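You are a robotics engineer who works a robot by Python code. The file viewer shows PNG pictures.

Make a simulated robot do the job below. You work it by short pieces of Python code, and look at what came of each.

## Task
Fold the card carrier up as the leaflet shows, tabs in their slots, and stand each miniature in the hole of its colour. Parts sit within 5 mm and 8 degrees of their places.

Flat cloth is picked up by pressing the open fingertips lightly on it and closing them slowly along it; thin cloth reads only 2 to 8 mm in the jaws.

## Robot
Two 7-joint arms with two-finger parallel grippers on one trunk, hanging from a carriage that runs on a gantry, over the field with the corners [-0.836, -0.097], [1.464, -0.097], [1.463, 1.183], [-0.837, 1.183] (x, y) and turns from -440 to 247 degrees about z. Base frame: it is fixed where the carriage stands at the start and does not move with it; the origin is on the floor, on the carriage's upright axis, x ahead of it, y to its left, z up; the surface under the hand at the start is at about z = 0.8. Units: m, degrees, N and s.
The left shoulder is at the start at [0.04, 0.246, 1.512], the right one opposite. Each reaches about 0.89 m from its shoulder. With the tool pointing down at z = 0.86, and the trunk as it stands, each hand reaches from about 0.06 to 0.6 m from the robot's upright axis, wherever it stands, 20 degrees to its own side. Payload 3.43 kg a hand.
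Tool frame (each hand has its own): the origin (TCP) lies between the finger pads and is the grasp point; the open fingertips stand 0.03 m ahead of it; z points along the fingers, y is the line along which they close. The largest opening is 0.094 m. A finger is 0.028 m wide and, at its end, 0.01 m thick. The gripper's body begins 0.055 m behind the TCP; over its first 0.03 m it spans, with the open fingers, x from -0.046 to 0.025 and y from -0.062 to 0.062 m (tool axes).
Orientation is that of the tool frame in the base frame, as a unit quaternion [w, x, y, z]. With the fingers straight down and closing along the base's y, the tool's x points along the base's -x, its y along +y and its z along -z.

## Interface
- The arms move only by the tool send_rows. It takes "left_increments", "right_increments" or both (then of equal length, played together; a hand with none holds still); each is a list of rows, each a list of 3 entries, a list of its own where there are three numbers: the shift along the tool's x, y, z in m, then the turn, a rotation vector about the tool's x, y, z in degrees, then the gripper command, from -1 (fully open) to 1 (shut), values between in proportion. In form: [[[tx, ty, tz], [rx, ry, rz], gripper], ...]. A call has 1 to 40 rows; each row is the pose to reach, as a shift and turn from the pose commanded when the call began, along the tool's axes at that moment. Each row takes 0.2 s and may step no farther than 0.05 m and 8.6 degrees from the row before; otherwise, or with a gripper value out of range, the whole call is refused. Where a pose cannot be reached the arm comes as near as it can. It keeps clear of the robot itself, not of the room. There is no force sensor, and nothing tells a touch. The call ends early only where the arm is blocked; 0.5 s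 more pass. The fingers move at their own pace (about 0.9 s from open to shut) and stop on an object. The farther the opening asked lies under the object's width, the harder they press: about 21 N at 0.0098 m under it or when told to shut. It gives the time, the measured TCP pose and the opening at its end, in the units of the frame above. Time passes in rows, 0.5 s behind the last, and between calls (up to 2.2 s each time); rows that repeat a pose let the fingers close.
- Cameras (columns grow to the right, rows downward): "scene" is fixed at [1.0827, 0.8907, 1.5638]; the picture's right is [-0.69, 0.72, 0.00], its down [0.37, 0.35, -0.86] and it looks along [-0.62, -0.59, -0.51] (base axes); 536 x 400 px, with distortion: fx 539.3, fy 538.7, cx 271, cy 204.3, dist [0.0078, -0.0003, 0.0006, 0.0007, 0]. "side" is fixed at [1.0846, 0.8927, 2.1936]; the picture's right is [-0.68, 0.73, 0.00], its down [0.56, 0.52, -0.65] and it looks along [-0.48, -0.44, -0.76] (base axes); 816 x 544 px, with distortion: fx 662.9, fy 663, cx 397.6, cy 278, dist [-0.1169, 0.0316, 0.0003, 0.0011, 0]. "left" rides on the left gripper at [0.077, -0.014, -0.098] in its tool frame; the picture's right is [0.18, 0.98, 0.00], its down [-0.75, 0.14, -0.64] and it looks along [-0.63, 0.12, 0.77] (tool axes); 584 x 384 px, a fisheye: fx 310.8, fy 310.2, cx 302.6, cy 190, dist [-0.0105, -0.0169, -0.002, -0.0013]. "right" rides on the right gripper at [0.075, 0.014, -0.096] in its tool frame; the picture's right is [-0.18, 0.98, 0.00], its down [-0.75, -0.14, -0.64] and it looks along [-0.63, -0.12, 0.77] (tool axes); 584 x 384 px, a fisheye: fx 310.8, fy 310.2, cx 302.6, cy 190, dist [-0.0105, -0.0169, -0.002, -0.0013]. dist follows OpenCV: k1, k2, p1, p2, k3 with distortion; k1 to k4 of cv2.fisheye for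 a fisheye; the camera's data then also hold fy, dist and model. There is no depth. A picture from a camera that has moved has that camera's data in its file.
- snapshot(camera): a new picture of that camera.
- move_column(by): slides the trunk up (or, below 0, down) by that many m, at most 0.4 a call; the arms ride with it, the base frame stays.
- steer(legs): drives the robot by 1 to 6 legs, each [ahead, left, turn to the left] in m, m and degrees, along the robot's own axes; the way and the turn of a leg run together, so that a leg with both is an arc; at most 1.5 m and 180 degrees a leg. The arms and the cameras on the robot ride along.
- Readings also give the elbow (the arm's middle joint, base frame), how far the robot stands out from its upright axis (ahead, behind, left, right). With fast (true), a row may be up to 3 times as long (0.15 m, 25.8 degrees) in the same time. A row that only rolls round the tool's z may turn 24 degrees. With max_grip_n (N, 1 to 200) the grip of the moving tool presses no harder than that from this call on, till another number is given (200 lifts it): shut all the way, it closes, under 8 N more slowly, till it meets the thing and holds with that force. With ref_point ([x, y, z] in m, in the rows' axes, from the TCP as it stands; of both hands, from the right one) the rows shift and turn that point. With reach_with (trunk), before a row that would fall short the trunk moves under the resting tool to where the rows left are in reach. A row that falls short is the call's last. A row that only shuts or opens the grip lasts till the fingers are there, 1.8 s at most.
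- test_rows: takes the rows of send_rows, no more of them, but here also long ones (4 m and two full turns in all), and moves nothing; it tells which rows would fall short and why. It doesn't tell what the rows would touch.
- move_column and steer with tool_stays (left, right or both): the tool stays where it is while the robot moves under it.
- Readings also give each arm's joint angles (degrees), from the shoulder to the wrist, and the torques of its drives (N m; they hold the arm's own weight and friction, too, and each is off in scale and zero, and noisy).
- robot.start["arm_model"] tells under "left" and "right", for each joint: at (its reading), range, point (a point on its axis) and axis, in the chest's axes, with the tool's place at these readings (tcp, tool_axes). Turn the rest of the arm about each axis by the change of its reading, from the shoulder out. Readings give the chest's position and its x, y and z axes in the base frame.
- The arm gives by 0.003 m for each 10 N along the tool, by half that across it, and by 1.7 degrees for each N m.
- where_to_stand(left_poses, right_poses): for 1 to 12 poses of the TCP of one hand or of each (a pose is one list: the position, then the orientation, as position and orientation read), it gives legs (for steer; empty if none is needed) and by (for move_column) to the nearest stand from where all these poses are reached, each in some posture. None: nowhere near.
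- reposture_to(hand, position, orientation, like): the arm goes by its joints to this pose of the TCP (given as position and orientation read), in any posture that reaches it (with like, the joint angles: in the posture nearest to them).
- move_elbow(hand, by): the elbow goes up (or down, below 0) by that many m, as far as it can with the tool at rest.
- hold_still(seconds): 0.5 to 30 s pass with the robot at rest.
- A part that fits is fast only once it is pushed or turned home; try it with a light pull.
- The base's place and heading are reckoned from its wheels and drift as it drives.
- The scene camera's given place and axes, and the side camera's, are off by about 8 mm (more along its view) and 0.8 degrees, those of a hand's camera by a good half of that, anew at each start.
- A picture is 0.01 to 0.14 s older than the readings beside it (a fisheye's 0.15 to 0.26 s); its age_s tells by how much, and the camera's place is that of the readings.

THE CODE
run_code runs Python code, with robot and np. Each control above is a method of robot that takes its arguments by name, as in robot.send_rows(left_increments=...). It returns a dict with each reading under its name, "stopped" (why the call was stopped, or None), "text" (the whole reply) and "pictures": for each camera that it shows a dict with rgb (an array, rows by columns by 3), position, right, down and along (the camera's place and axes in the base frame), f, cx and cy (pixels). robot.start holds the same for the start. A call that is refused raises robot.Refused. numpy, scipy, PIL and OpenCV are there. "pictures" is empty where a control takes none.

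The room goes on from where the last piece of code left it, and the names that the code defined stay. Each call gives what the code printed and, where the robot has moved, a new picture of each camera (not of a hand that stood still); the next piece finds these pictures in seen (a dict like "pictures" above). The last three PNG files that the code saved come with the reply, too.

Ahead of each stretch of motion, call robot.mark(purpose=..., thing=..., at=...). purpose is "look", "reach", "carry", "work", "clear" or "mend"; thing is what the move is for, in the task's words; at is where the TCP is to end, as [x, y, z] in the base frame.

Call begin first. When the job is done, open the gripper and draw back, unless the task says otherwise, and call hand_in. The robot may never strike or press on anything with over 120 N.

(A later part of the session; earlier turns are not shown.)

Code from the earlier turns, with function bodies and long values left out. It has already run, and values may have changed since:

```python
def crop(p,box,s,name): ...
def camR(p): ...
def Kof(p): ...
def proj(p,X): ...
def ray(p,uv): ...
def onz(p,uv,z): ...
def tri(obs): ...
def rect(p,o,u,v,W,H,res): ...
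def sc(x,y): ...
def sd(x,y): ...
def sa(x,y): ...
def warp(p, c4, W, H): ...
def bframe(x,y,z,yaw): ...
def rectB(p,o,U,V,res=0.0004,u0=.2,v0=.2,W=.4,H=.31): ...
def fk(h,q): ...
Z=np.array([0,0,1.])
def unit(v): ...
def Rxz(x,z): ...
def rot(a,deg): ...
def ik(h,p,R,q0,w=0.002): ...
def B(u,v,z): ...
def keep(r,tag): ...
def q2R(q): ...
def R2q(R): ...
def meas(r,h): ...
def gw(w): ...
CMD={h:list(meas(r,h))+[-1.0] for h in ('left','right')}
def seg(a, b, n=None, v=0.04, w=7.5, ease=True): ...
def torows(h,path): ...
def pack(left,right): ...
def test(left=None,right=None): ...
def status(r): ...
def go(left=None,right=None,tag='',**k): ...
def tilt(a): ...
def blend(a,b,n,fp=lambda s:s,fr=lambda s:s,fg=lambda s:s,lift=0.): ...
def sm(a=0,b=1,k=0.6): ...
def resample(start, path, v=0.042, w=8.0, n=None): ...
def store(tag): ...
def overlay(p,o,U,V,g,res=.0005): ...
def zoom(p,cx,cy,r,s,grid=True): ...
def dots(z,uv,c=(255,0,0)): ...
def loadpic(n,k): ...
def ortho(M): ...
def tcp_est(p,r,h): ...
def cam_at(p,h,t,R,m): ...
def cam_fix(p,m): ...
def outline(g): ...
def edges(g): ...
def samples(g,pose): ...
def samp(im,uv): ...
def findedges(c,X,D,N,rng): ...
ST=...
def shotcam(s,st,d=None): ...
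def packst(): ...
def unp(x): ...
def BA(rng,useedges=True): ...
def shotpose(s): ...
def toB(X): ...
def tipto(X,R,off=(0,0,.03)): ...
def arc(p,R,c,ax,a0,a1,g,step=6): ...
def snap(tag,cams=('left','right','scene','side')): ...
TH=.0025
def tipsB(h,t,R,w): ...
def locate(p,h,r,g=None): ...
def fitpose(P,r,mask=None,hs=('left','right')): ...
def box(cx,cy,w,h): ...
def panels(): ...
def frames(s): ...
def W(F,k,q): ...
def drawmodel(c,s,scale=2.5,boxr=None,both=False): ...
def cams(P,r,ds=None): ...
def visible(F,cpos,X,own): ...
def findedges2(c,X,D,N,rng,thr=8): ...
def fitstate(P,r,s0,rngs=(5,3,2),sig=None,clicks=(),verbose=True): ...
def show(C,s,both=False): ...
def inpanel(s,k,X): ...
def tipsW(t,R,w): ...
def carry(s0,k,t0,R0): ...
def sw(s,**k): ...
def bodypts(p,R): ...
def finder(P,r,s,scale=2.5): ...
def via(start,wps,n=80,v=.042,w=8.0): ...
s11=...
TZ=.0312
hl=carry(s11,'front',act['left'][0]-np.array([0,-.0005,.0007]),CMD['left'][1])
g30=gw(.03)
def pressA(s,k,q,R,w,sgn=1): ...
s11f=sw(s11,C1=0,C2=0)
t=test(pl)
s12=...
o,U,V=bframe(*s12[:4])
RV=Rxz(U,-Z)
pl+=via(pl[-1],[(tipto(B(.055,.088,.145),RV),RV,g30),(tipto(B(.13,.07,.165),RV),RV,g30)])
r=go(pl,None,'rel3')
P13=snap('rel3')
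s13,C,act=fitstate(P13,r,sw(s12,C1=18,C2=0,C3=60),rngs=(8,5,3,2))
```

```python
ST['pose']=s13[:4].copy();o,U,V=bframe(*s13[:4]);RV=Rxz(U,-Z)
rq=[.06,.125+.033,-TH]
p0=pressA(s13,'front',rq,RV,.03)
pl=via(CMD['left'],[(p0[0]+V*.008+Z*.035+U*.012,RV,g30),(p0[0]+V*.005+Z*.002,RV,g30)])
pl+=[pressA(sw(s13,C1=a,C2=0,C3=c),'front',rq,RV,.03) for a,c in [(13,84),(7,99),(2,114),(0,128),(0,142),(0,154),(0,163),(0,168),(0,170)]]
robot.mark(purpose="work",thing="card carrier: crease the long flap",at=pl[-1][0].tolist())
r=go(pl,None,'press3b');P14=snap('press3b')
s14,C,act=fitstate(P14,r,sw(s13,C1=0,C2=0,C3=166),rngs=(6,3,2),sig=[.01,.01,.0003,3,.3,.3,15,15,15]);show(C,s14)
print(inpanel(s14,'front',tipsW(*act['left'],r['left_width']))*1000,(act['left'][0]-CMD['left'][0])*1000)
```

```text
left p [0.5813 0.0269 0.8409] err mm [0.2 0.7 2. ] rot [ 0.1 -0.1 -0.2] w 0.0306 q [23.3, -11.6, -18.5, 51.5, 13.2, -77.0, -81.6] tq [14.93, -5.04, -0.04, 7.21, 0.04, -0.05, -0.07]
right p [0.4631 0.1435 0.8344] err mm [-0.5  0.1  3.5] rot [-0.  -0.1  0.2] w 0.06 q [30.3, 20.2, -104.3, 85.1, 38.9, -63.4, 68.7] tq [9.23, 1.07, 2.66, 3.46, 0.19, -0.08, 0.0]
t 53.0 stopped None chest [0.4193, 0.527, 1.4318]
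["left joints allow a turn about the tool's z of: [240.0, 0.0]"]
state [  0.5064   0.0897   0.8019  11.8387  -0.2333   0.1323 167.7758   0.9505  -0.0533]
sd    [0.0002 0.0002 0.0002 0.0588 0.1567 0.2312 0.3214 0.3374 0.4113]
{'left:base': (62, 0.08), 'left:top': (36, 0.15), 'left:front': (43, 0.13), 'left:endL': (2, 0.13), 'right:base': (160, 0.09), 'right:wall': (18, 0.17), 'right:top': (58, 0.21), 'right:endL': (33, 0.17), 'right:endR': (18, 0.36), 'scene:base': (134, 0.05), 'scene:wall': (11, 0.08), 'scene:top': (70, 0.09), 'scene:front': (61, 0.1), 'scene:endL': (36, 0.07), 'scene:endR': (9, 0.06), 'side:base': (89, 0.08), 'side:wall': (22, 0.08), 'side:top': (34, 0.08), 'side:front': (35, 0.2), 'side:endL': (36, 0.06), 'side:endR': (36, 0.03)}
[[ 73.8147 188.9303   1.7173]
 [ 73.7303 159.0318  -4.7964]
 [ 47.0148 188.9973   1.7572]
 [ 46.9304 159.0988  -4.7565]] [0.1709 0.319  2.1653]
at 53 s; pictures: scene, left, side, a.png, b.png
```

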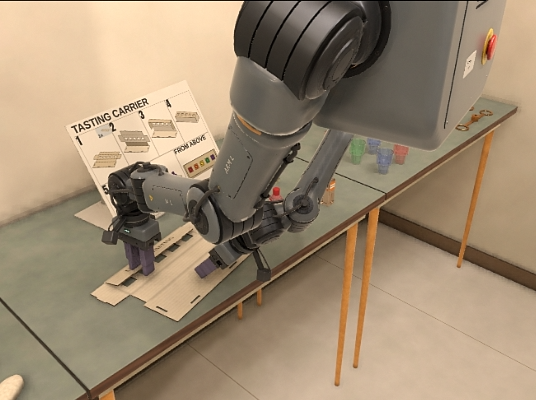

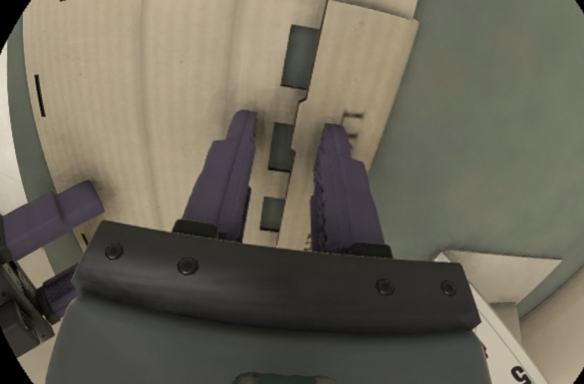

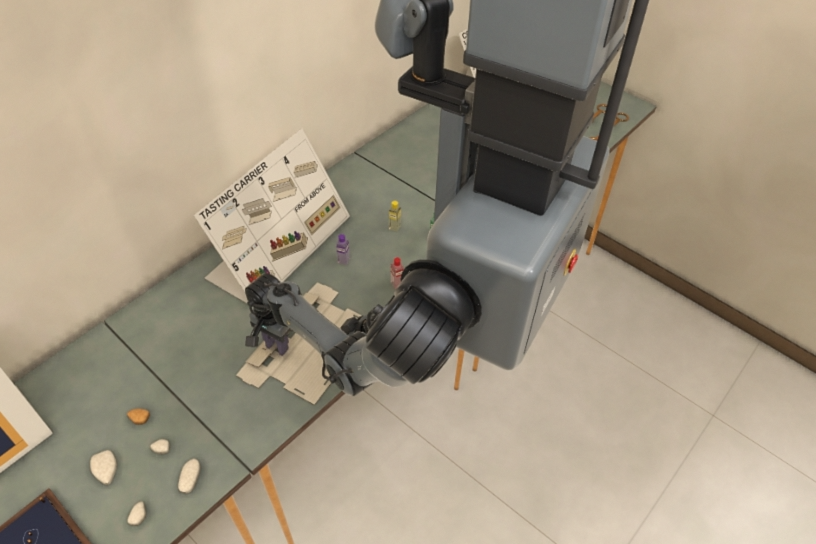

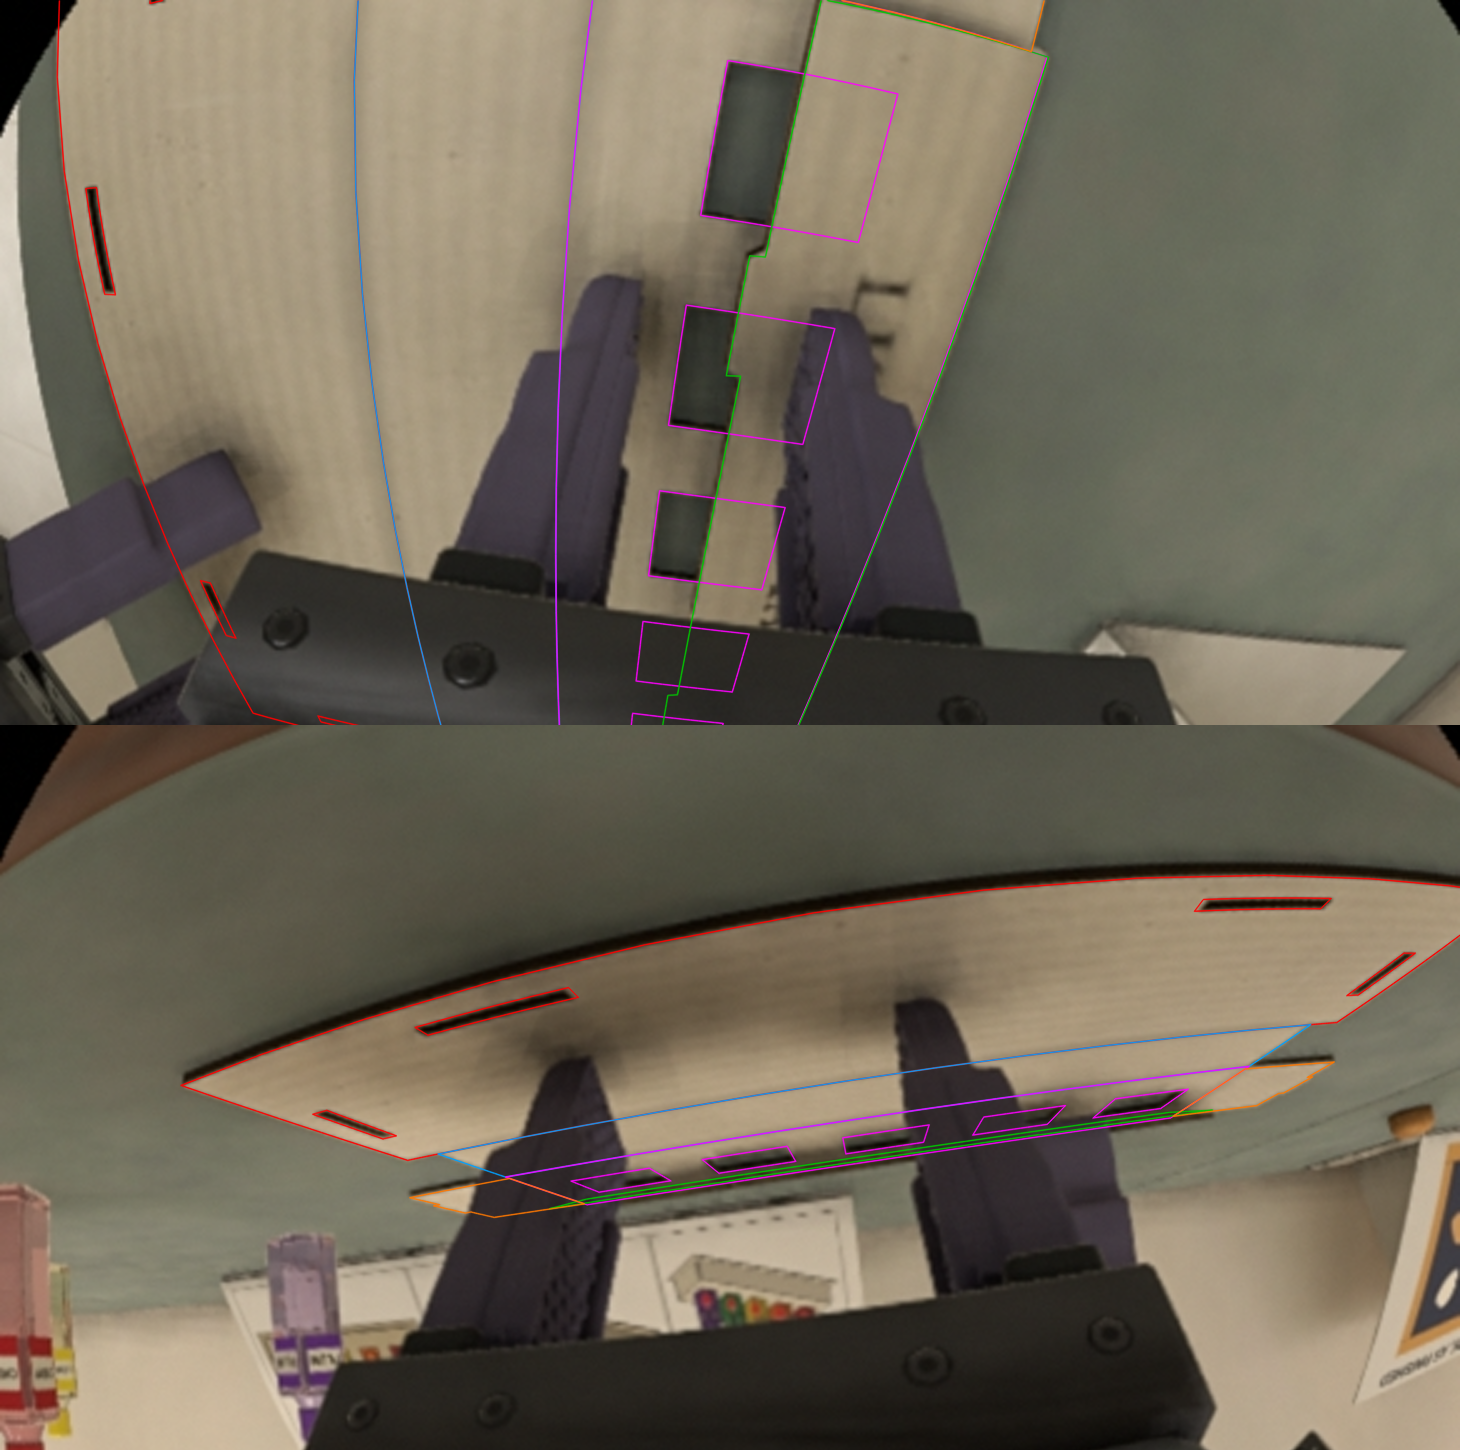

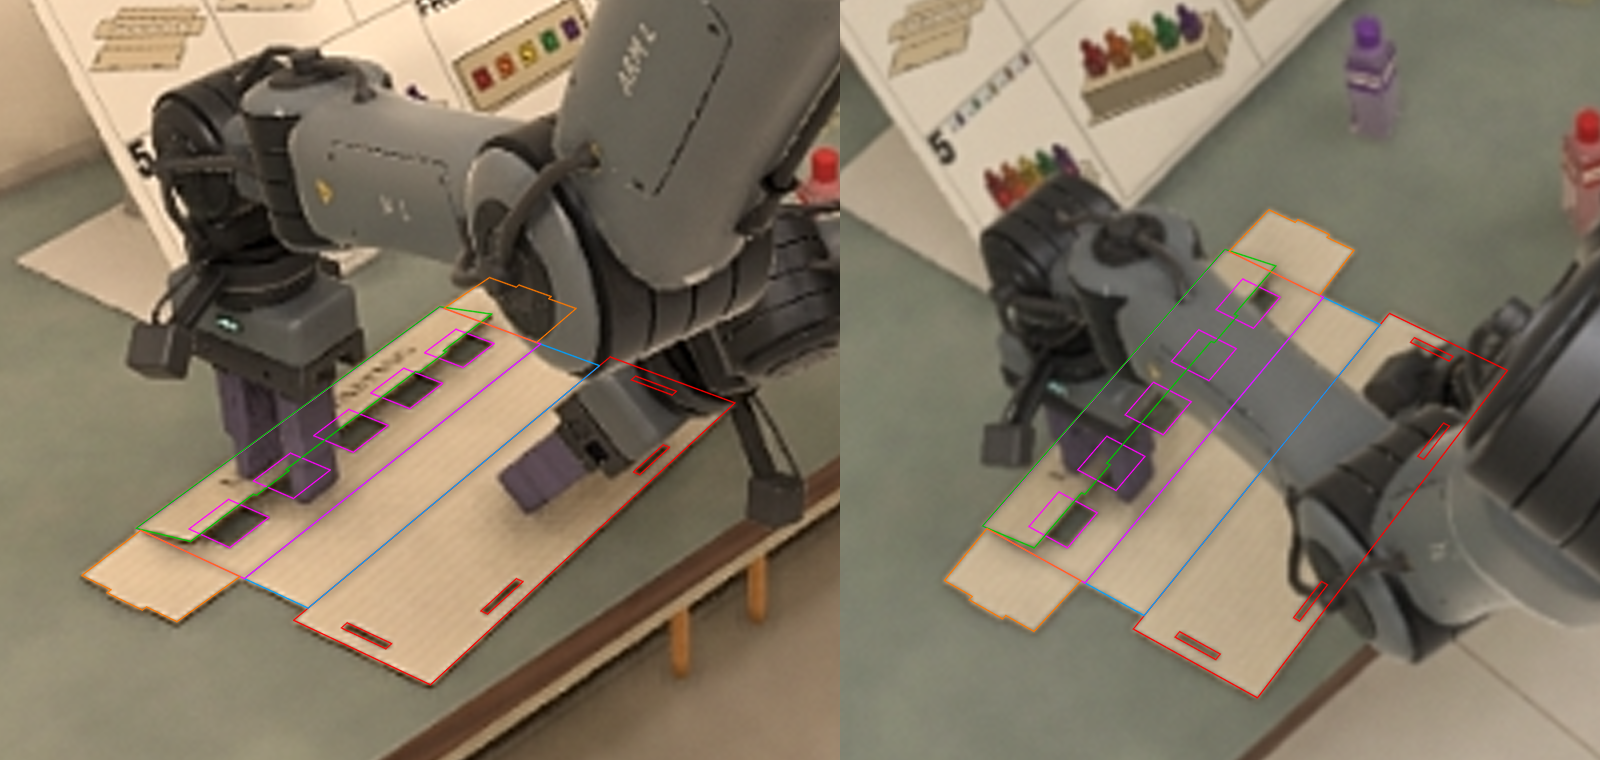

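```python
pl=[pressA(sw(s14,C1=a,C2=0,C3=c),'front',[.06,.125+.034,-TH],RV,.03) for a,c in [(0,160),(0,146),(0,130),(4,115),(10,100),(15,85),(18,70)]]
pl+=via(pl[-1],[(tipto(B(.066,.112,.108),RV),RV,g30),(tipto(B(.14,.095,.125),RV),RV,g30)])
robot.mark(purpose="clear",thing="card carrier's long flap",at=pl[-1][0].tolist())
r=go(pl,None,'rel3b');P15=snap('rel3b')
s15,C,act=fitstate(P15,r,sw(s14,C1=17,C2=0,C3=88),rngs=(8,5,3,2));show(C,s15)
```

```text
left p [0.6612 0.0251 0.957 ] err mm [-1.7 -0.6 -0. ] rot [ 0.1 -0.1 -0.2] w 0.0306 q [20.6, -3.9, -14.8, 77.3, 10.6, -98.5, -85.6] tq [16.42, -2.77, 0.05, 8.88, -0.04, 0.06, 0.03]
right p [0.4631 0.1435 0.8344] err mm [-0.5  0.1  3.5] rot [-0.2 -0.1  0.2] w 0.06 q [30.4, 20.2, -104.4, 85.1, 39.0, -63.4, 68.7] tq [7.8, 0.64, 2.23, 3.73, 0.06, -0.18, 0.1]
t 55.8 stopped None chest [0.4194, 0.5271, 1.4318]
["left joints allow a turn about the tool's z of: [160.0, -320.0]"]
state [ 0.5065  0.0897  0.802  11.858   9.9084  0.0858 85.903   0.9759  0.0591]
sd    [0.0002 0.0002 0.0002 0.0582 0.2655 0.4287 0.4289 0.3218 0.4525]
{'left:base': (110, 0.09), 'left:wall': (11, 0.14), 'left:top': (83, 0.18), 'left:endL': (36, 0.16), 'right:base': (160, 0.11), 'right:wall': (17, 0.13), 'right:top': (99, 0.17), 'right:endL': (36, 0.23), 'right:endR': (15, 0.29), 'scene:base': (134, 0.05), 'scene:wall': (11, 0.09), 'scene:top': (102, 0.07), 'scene:front': (55, 0.12), 'scene:endL': (36, 0.09), 'side:base': (61, 0.11), 'side:wall': (22, 0.11), 'side:top': (89, 0.12), 'side:front': (45, 0.1), 'side:endL': (36, 0.12), 'side:endR': (36, 0.11)}
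at 56 s; pictures: scene, left, side, a.png, b.png
```

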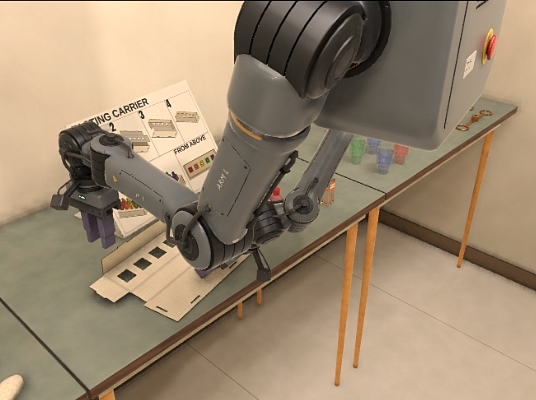

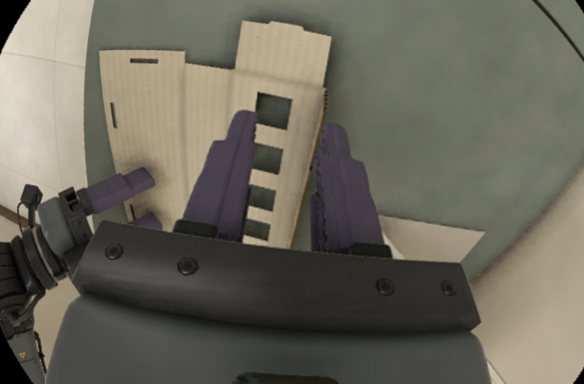

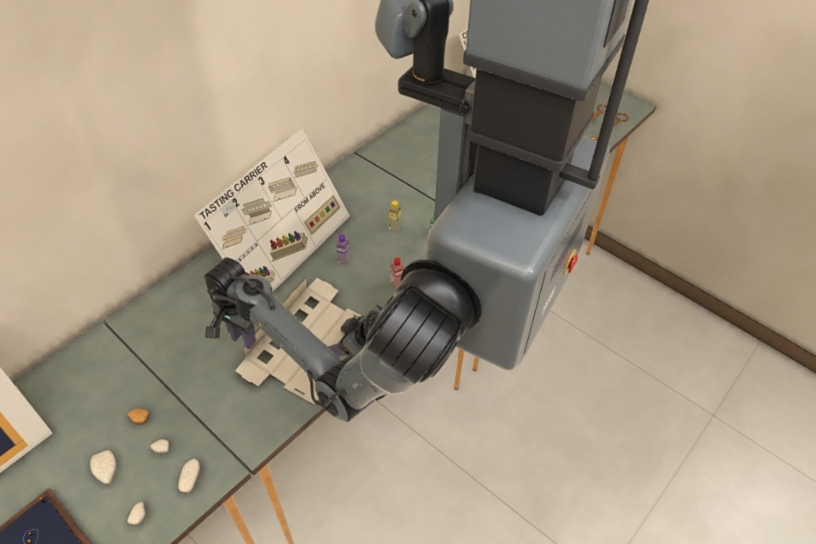

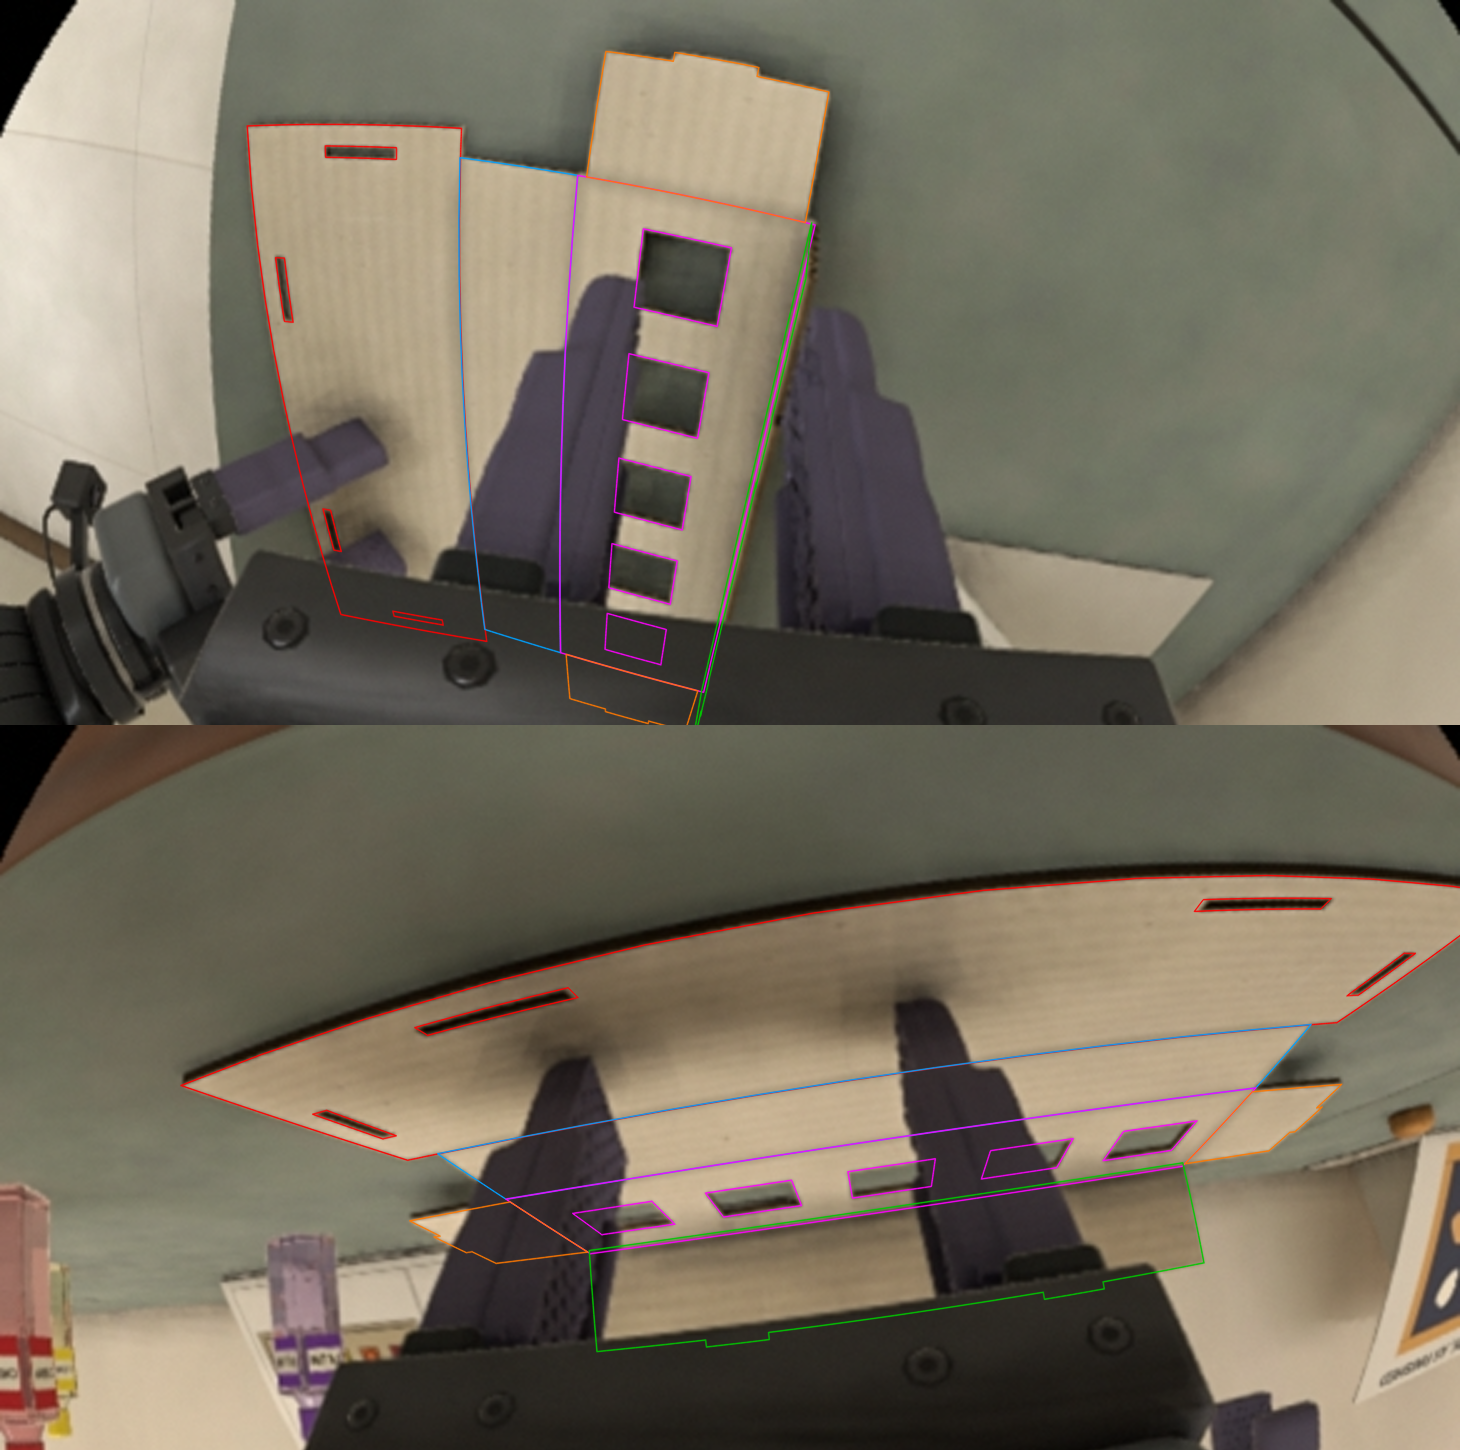

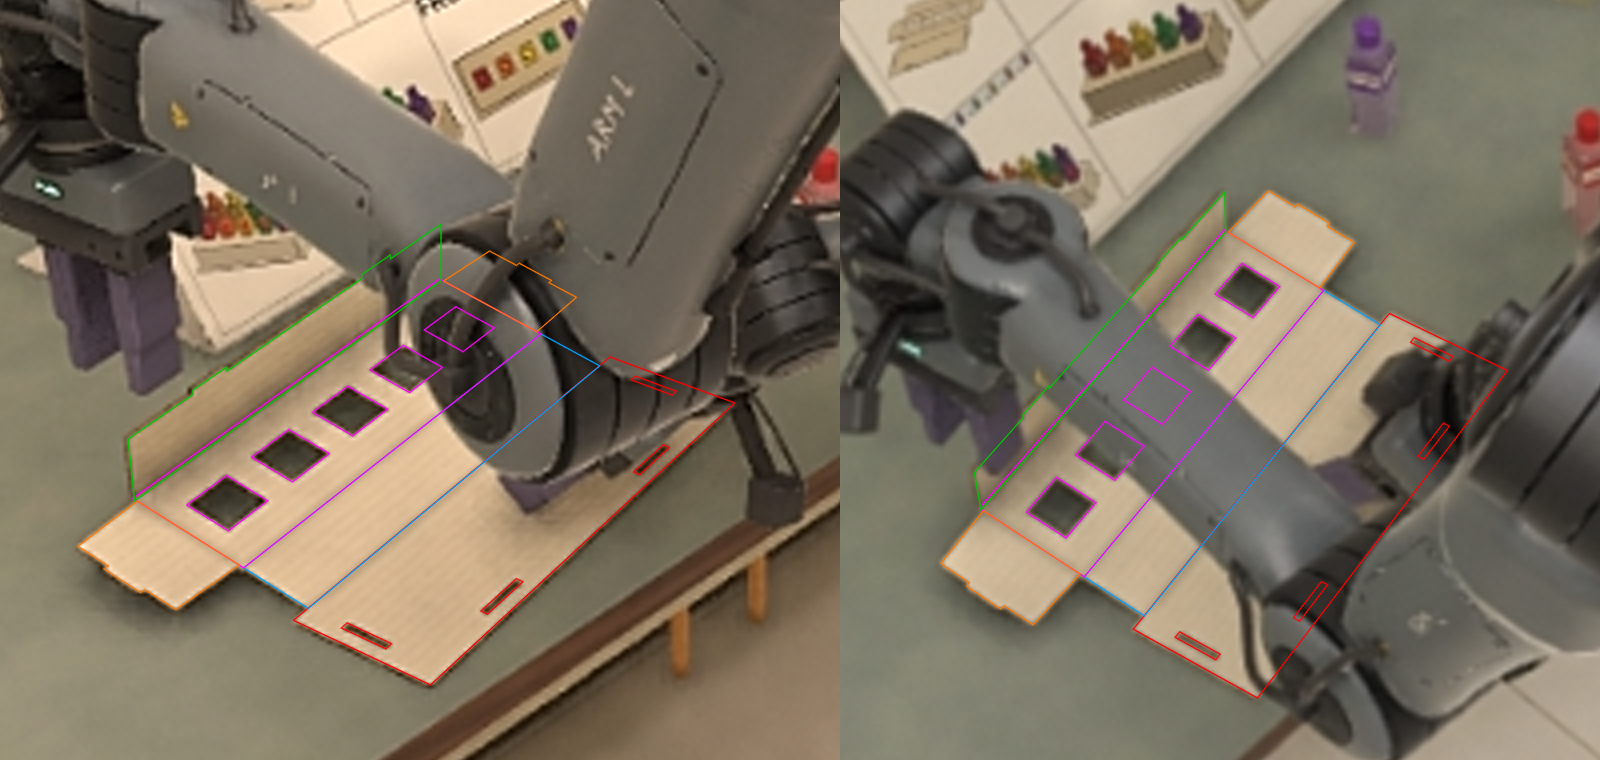

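```python
rq=[.06,.125+.034,-TH]
p0=pressA(s15,'front',rq,RV,.03)
pl=via(CMD['left'],[(p0[0]+V*.008+Z*.035+U*.014,RV,g30),(p0[0]+V*.005+Z*.002,RV,g30)])
pl+=[pressA(sw(s15,C1=a,C2=0,C3=c),'front',rq,Rxz(U,tilt(tt)),.03) for a,c,tt in [(6,97,0),(2,113,0),(0,130,0),(0,146,-1),(0,160,-2),(0,170,-3),(0,176,-3),(0,178.5,-3)]]
robot.mark(purpose="work",thing="card carrier: crease the long flap",at=pl[-1][0].tolist())
r=go(pl,None,'press3c');P16=snap('press3c')
s16,C,act=fitstate(P16,r,sw(s15,C1=0,C2=0,C3=175),rngs=(6,3,2),sig=[.01,.01,.0003,3,.3,.3,15,15,15]);show(C,s16)
print(inpanel(s16,'front',tipsW(*act['left'],r['left_width']))*1000,(act['left'][0]-CMD['left'][0])*1000)
print(toB(tipsW(*act['left'],r['left_width']))*1000)
```

```text
left p [0.5812 0.027  0.8377] err mm [0.  1.  2.9] rot [-0.4  0.  -0.2] w 0.0298 q [25.5, -11.8, -17.0, 48.0, 8.8, -78.2, -78.4] tq [13.6, -5.65, -0.36, 5.89, -0.16, 0.37, 0.03]
right p [0.4632 0.1435 0.8344] err mm [-0.4  0.1  3.5] rot [-0.  -0.1  0.2] w 0.06 q [30.3, 20.2, -104.4, 85.1, 38.9, -63.4, 68.7] tq [8.64, 0.18, 2.88, 3.6, 0.07, 0.19, 0.12]
t 58.2 stopped None chest [0.4195, 0.5271, 1.4319]
["left joints allow a turn about the tool's z of: [180.0, -10.0]"]
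state [  0.5063   0.0895   0.8017  11.8319  -0.2398   0.0726 171.9863   1.0021   0.0085]
sd    [0.0002 0.0002 0.0002 0.0591 0.157  0.2315 0.386  0.3262 0.4021]
{'left:base': (64, 0.08), 'left:top': (33, 0.17), 'left:front': (45, 0.16), 'left:endL': (2, 0.0), 'right:base': (160, 0.1), 'right:wall': (18, 0.15), 'right:top': (71, 0.21), 'right:endL': (32, 0.15), 'right:endR': (18, 0.39), 'scene:base': (132, 0.06), 'scene:wall': (22, 0.15), 'scene:top': (64, 0.09), 'scene:front': (62, 0.12), 'scene:endL': (36, 0.06), 'scene:endR': (7, 0.02), 'side:base': (87, 0.09), 'side:wall': (22, 0.07), 'side:top': (32, 0.06), 'side:front': (38, 0.23), 'side:endL': (36, 0.08), 'side:endR': (36, 0.03)}
[[ 74.2022 189.6835  -2.5062]
 [ 74.1149 160.0156  -5.3079]
 [ 47.4024 189.7691  -2.5775]
 [ 47.3151 160.1012  -5.3792]] [0.5648 0.1616 4.9329]
[[73.9595 61.5603  8.4312]
 [73.8742 91.325   6.9827]
 [47.1597 61.4876  8.5139]
 [47.0745 91.2523  7.0654]]
at 58 s; pictures: scene, left, side, a.png, b.png
```

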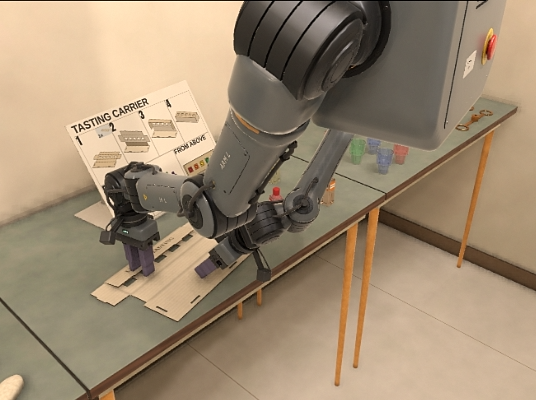

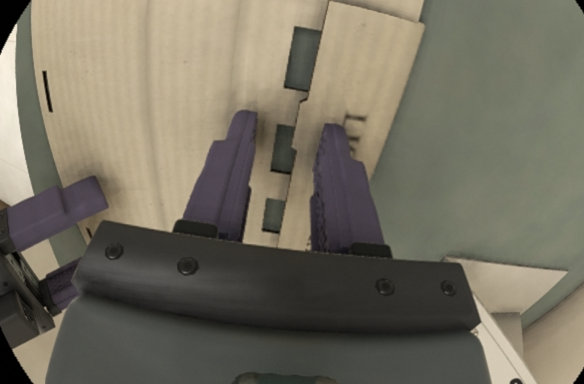

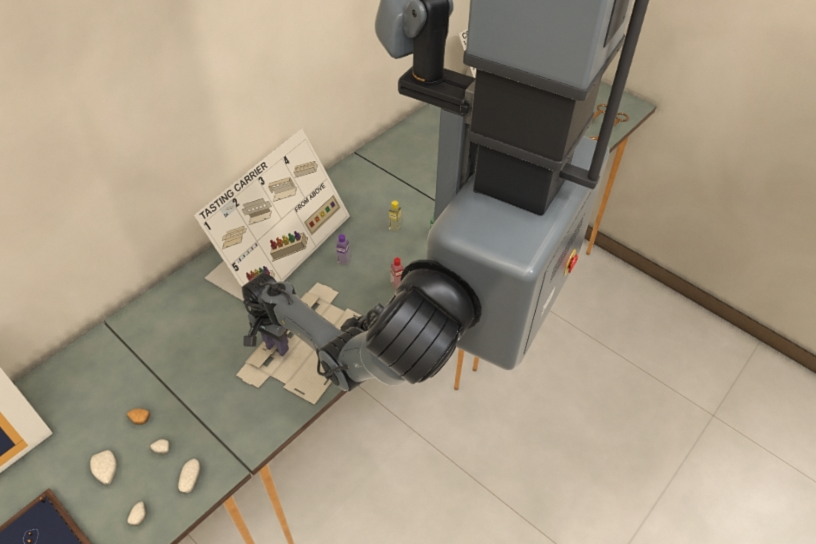

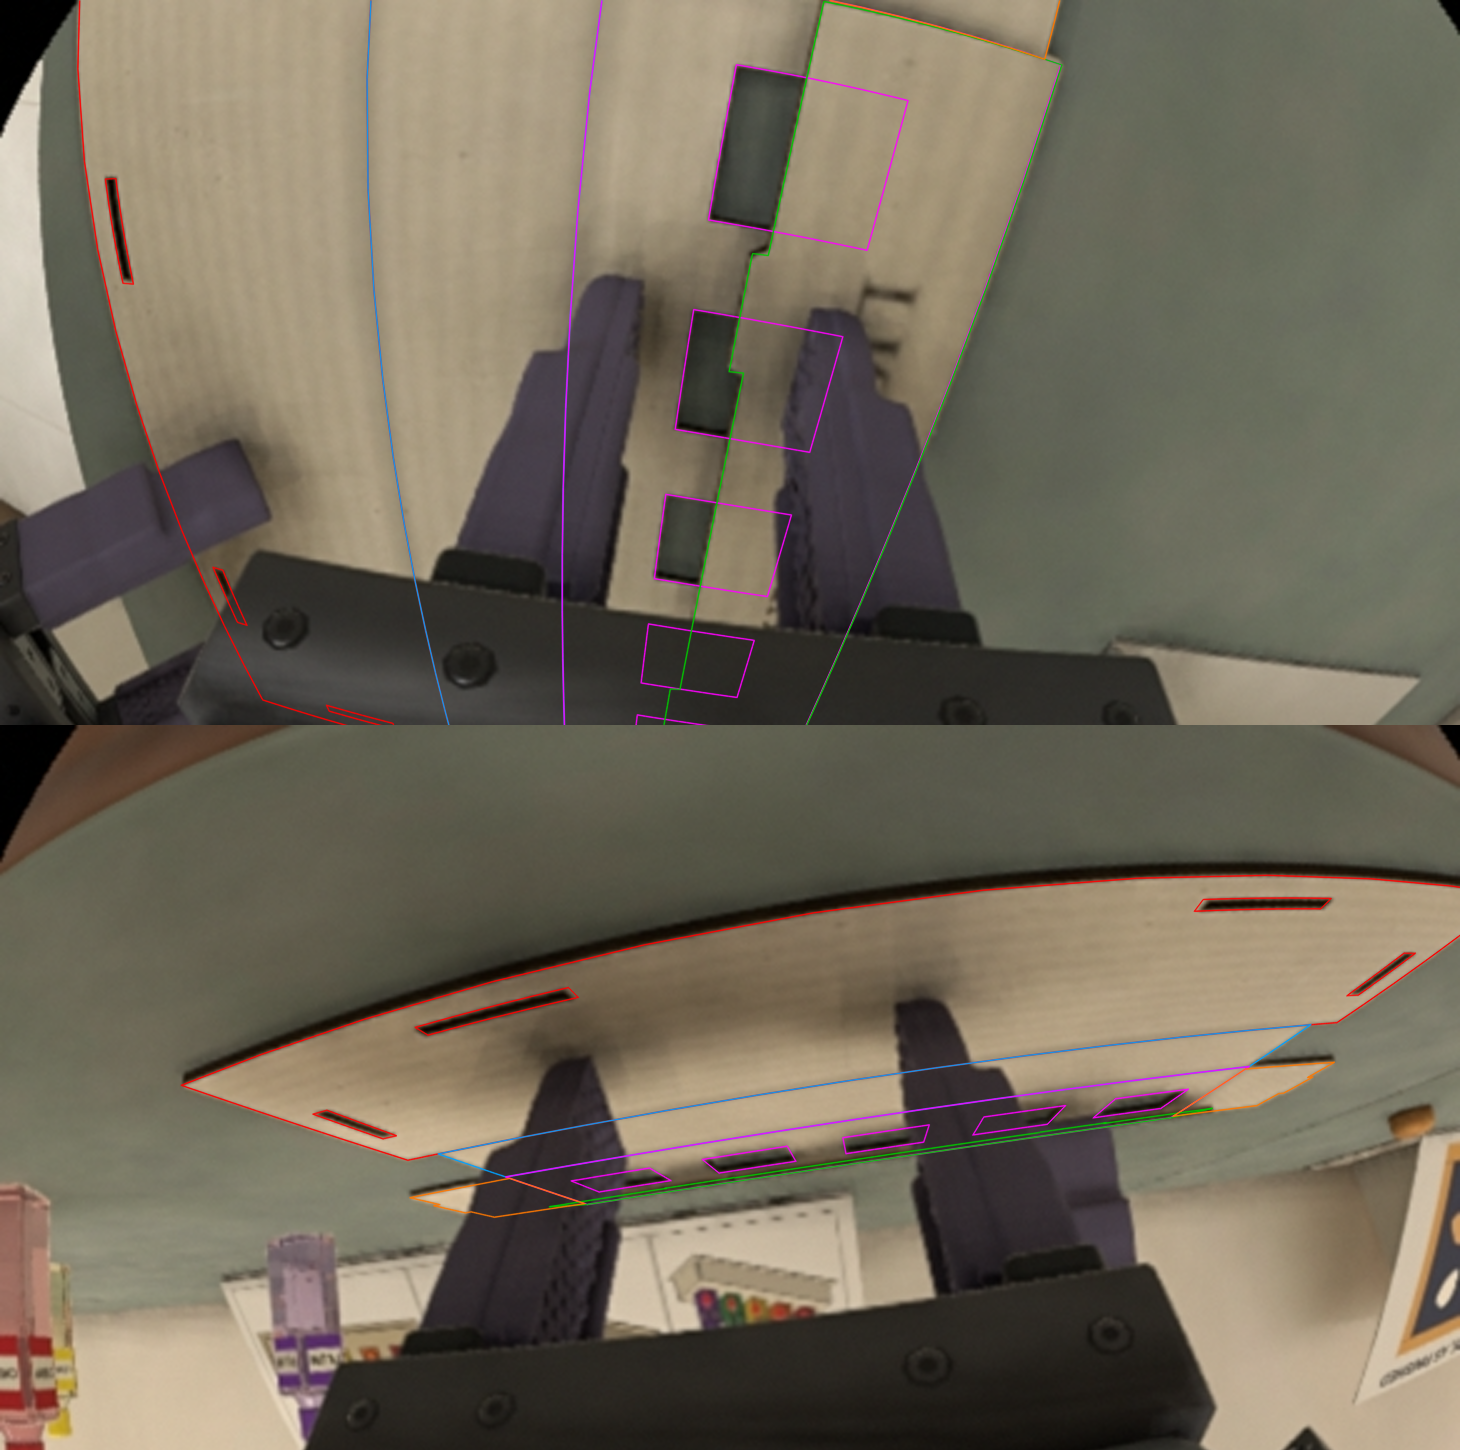

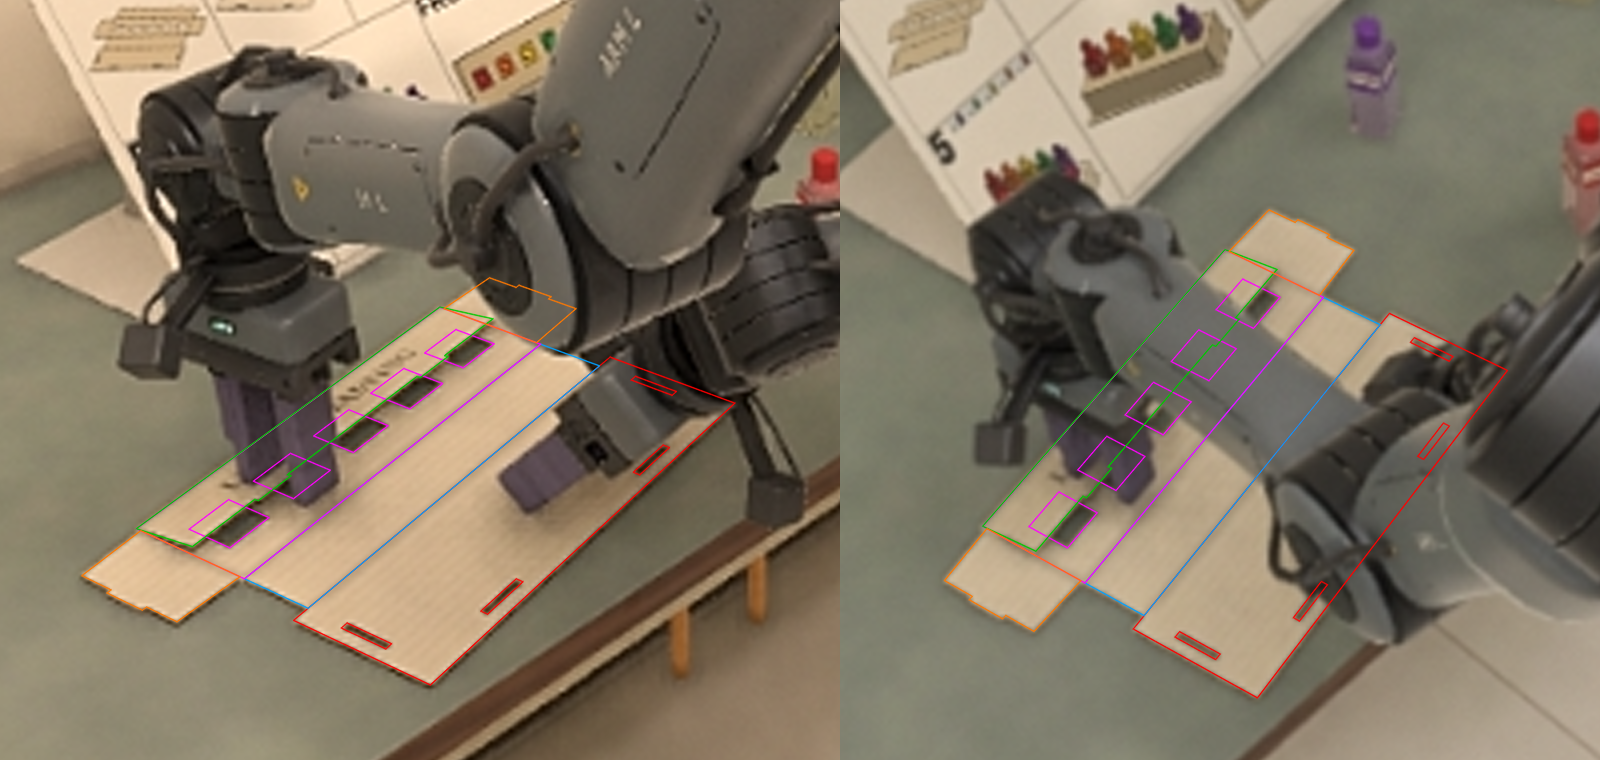

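```python
pl=[pressA(sw(s16,C1=a,C2=0,C3=c),'front',[.06,.125+.034,-TH],RV,.03) for a,c in [(0,165),(0,150),(1,134),(6,118),(13,103),(18,88),(20,72)]]
R1=Rxz(U*.5-V*.866,-Z)
pl+=via(pl[-1],[(tipto(B(.07,.112,.105),RV),RV,g30),(tipto(B(.15,.09,.11),R1),R1,gw(.06))])
t=test(pl)
robot.mark(purpose="clear",thing="card carrier's long flap",at=pl[-1][0].tolist())
r=go(pl,None,'rel3c');P17=snap('rel3c')
s17,C,act=fitstate(P17,r,sw(s16,C1=8,C2=0,C3=89),rngs=(8,5,3,2));show(C,s17)
```

```text
every row is in reach
left p [0.6727 0.0342 0.9429] err mm [1.  1.6 0.9] rot [-0.1 -0.3  0. ] w 0.0605 q [22.1, -3.5, -20.3, 73.0, 41.0, -96.5, -50.6] tq [15.99, -3.63, 0.8, 8.53, -0.02, 0.09, 0.0]
right p [0.4632 0.1435 0.8344] err mm [-0.4  0.1  3.5] rot [-0.2 -0.1  0.2] w 0.06 q [30.3, 20.1, -104.4, 85.0, 39.0, -63.3, 68.8] tq [8.14, 0.38, 2.88, 3.61, -0.09, -0.08, 0.08]
t 62.1 stopped None chest [0.4194, 0.5271, 1.4323]
["left joints allow a turn about the tool's z of: [220.0, -260.0]"]
state [ 0.5064  0.0898  0.8018 11.9513 10.7392 -0.1089 90.2125  0.9091  0.2954]
sd    [0.0002 0.0002 0.0002 0.0575 0.2613 0.4173 0.2344 0.3279 0.3556]
{'left:base': (54, 0.07), 'left:wall': (17, 0.09), 'left:top': (133, 0.17), 'left:front': (59, 0.17), 'left:endL': (36, 0.21), 'left:endR': (36, 0.09), 'right:base': (160, 0.08), 'right:wall': (17, 0.11), 'right:top': (99, 0.13), 'right:endL': (36, 0.19), 'right:endR': (14, 0.22), 'scene:base': (133, 0.1), 'scene:wall': (11, 0.16), 'scene:top': (100, 0.06), 'scene:front': (54, 0.21), 'scene:endL': (36, 0.1), 'side:base': (59, 0.1), 'side:wall': (22, 0.12), 'side:top': (89, 0.13), 'side:front': (49, 0.15), 'side:endL': (36, 0.18), 'side:endR': (36, 0.12)}
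at 62 s; pictures: scene, left, side, a.png, b.png
```

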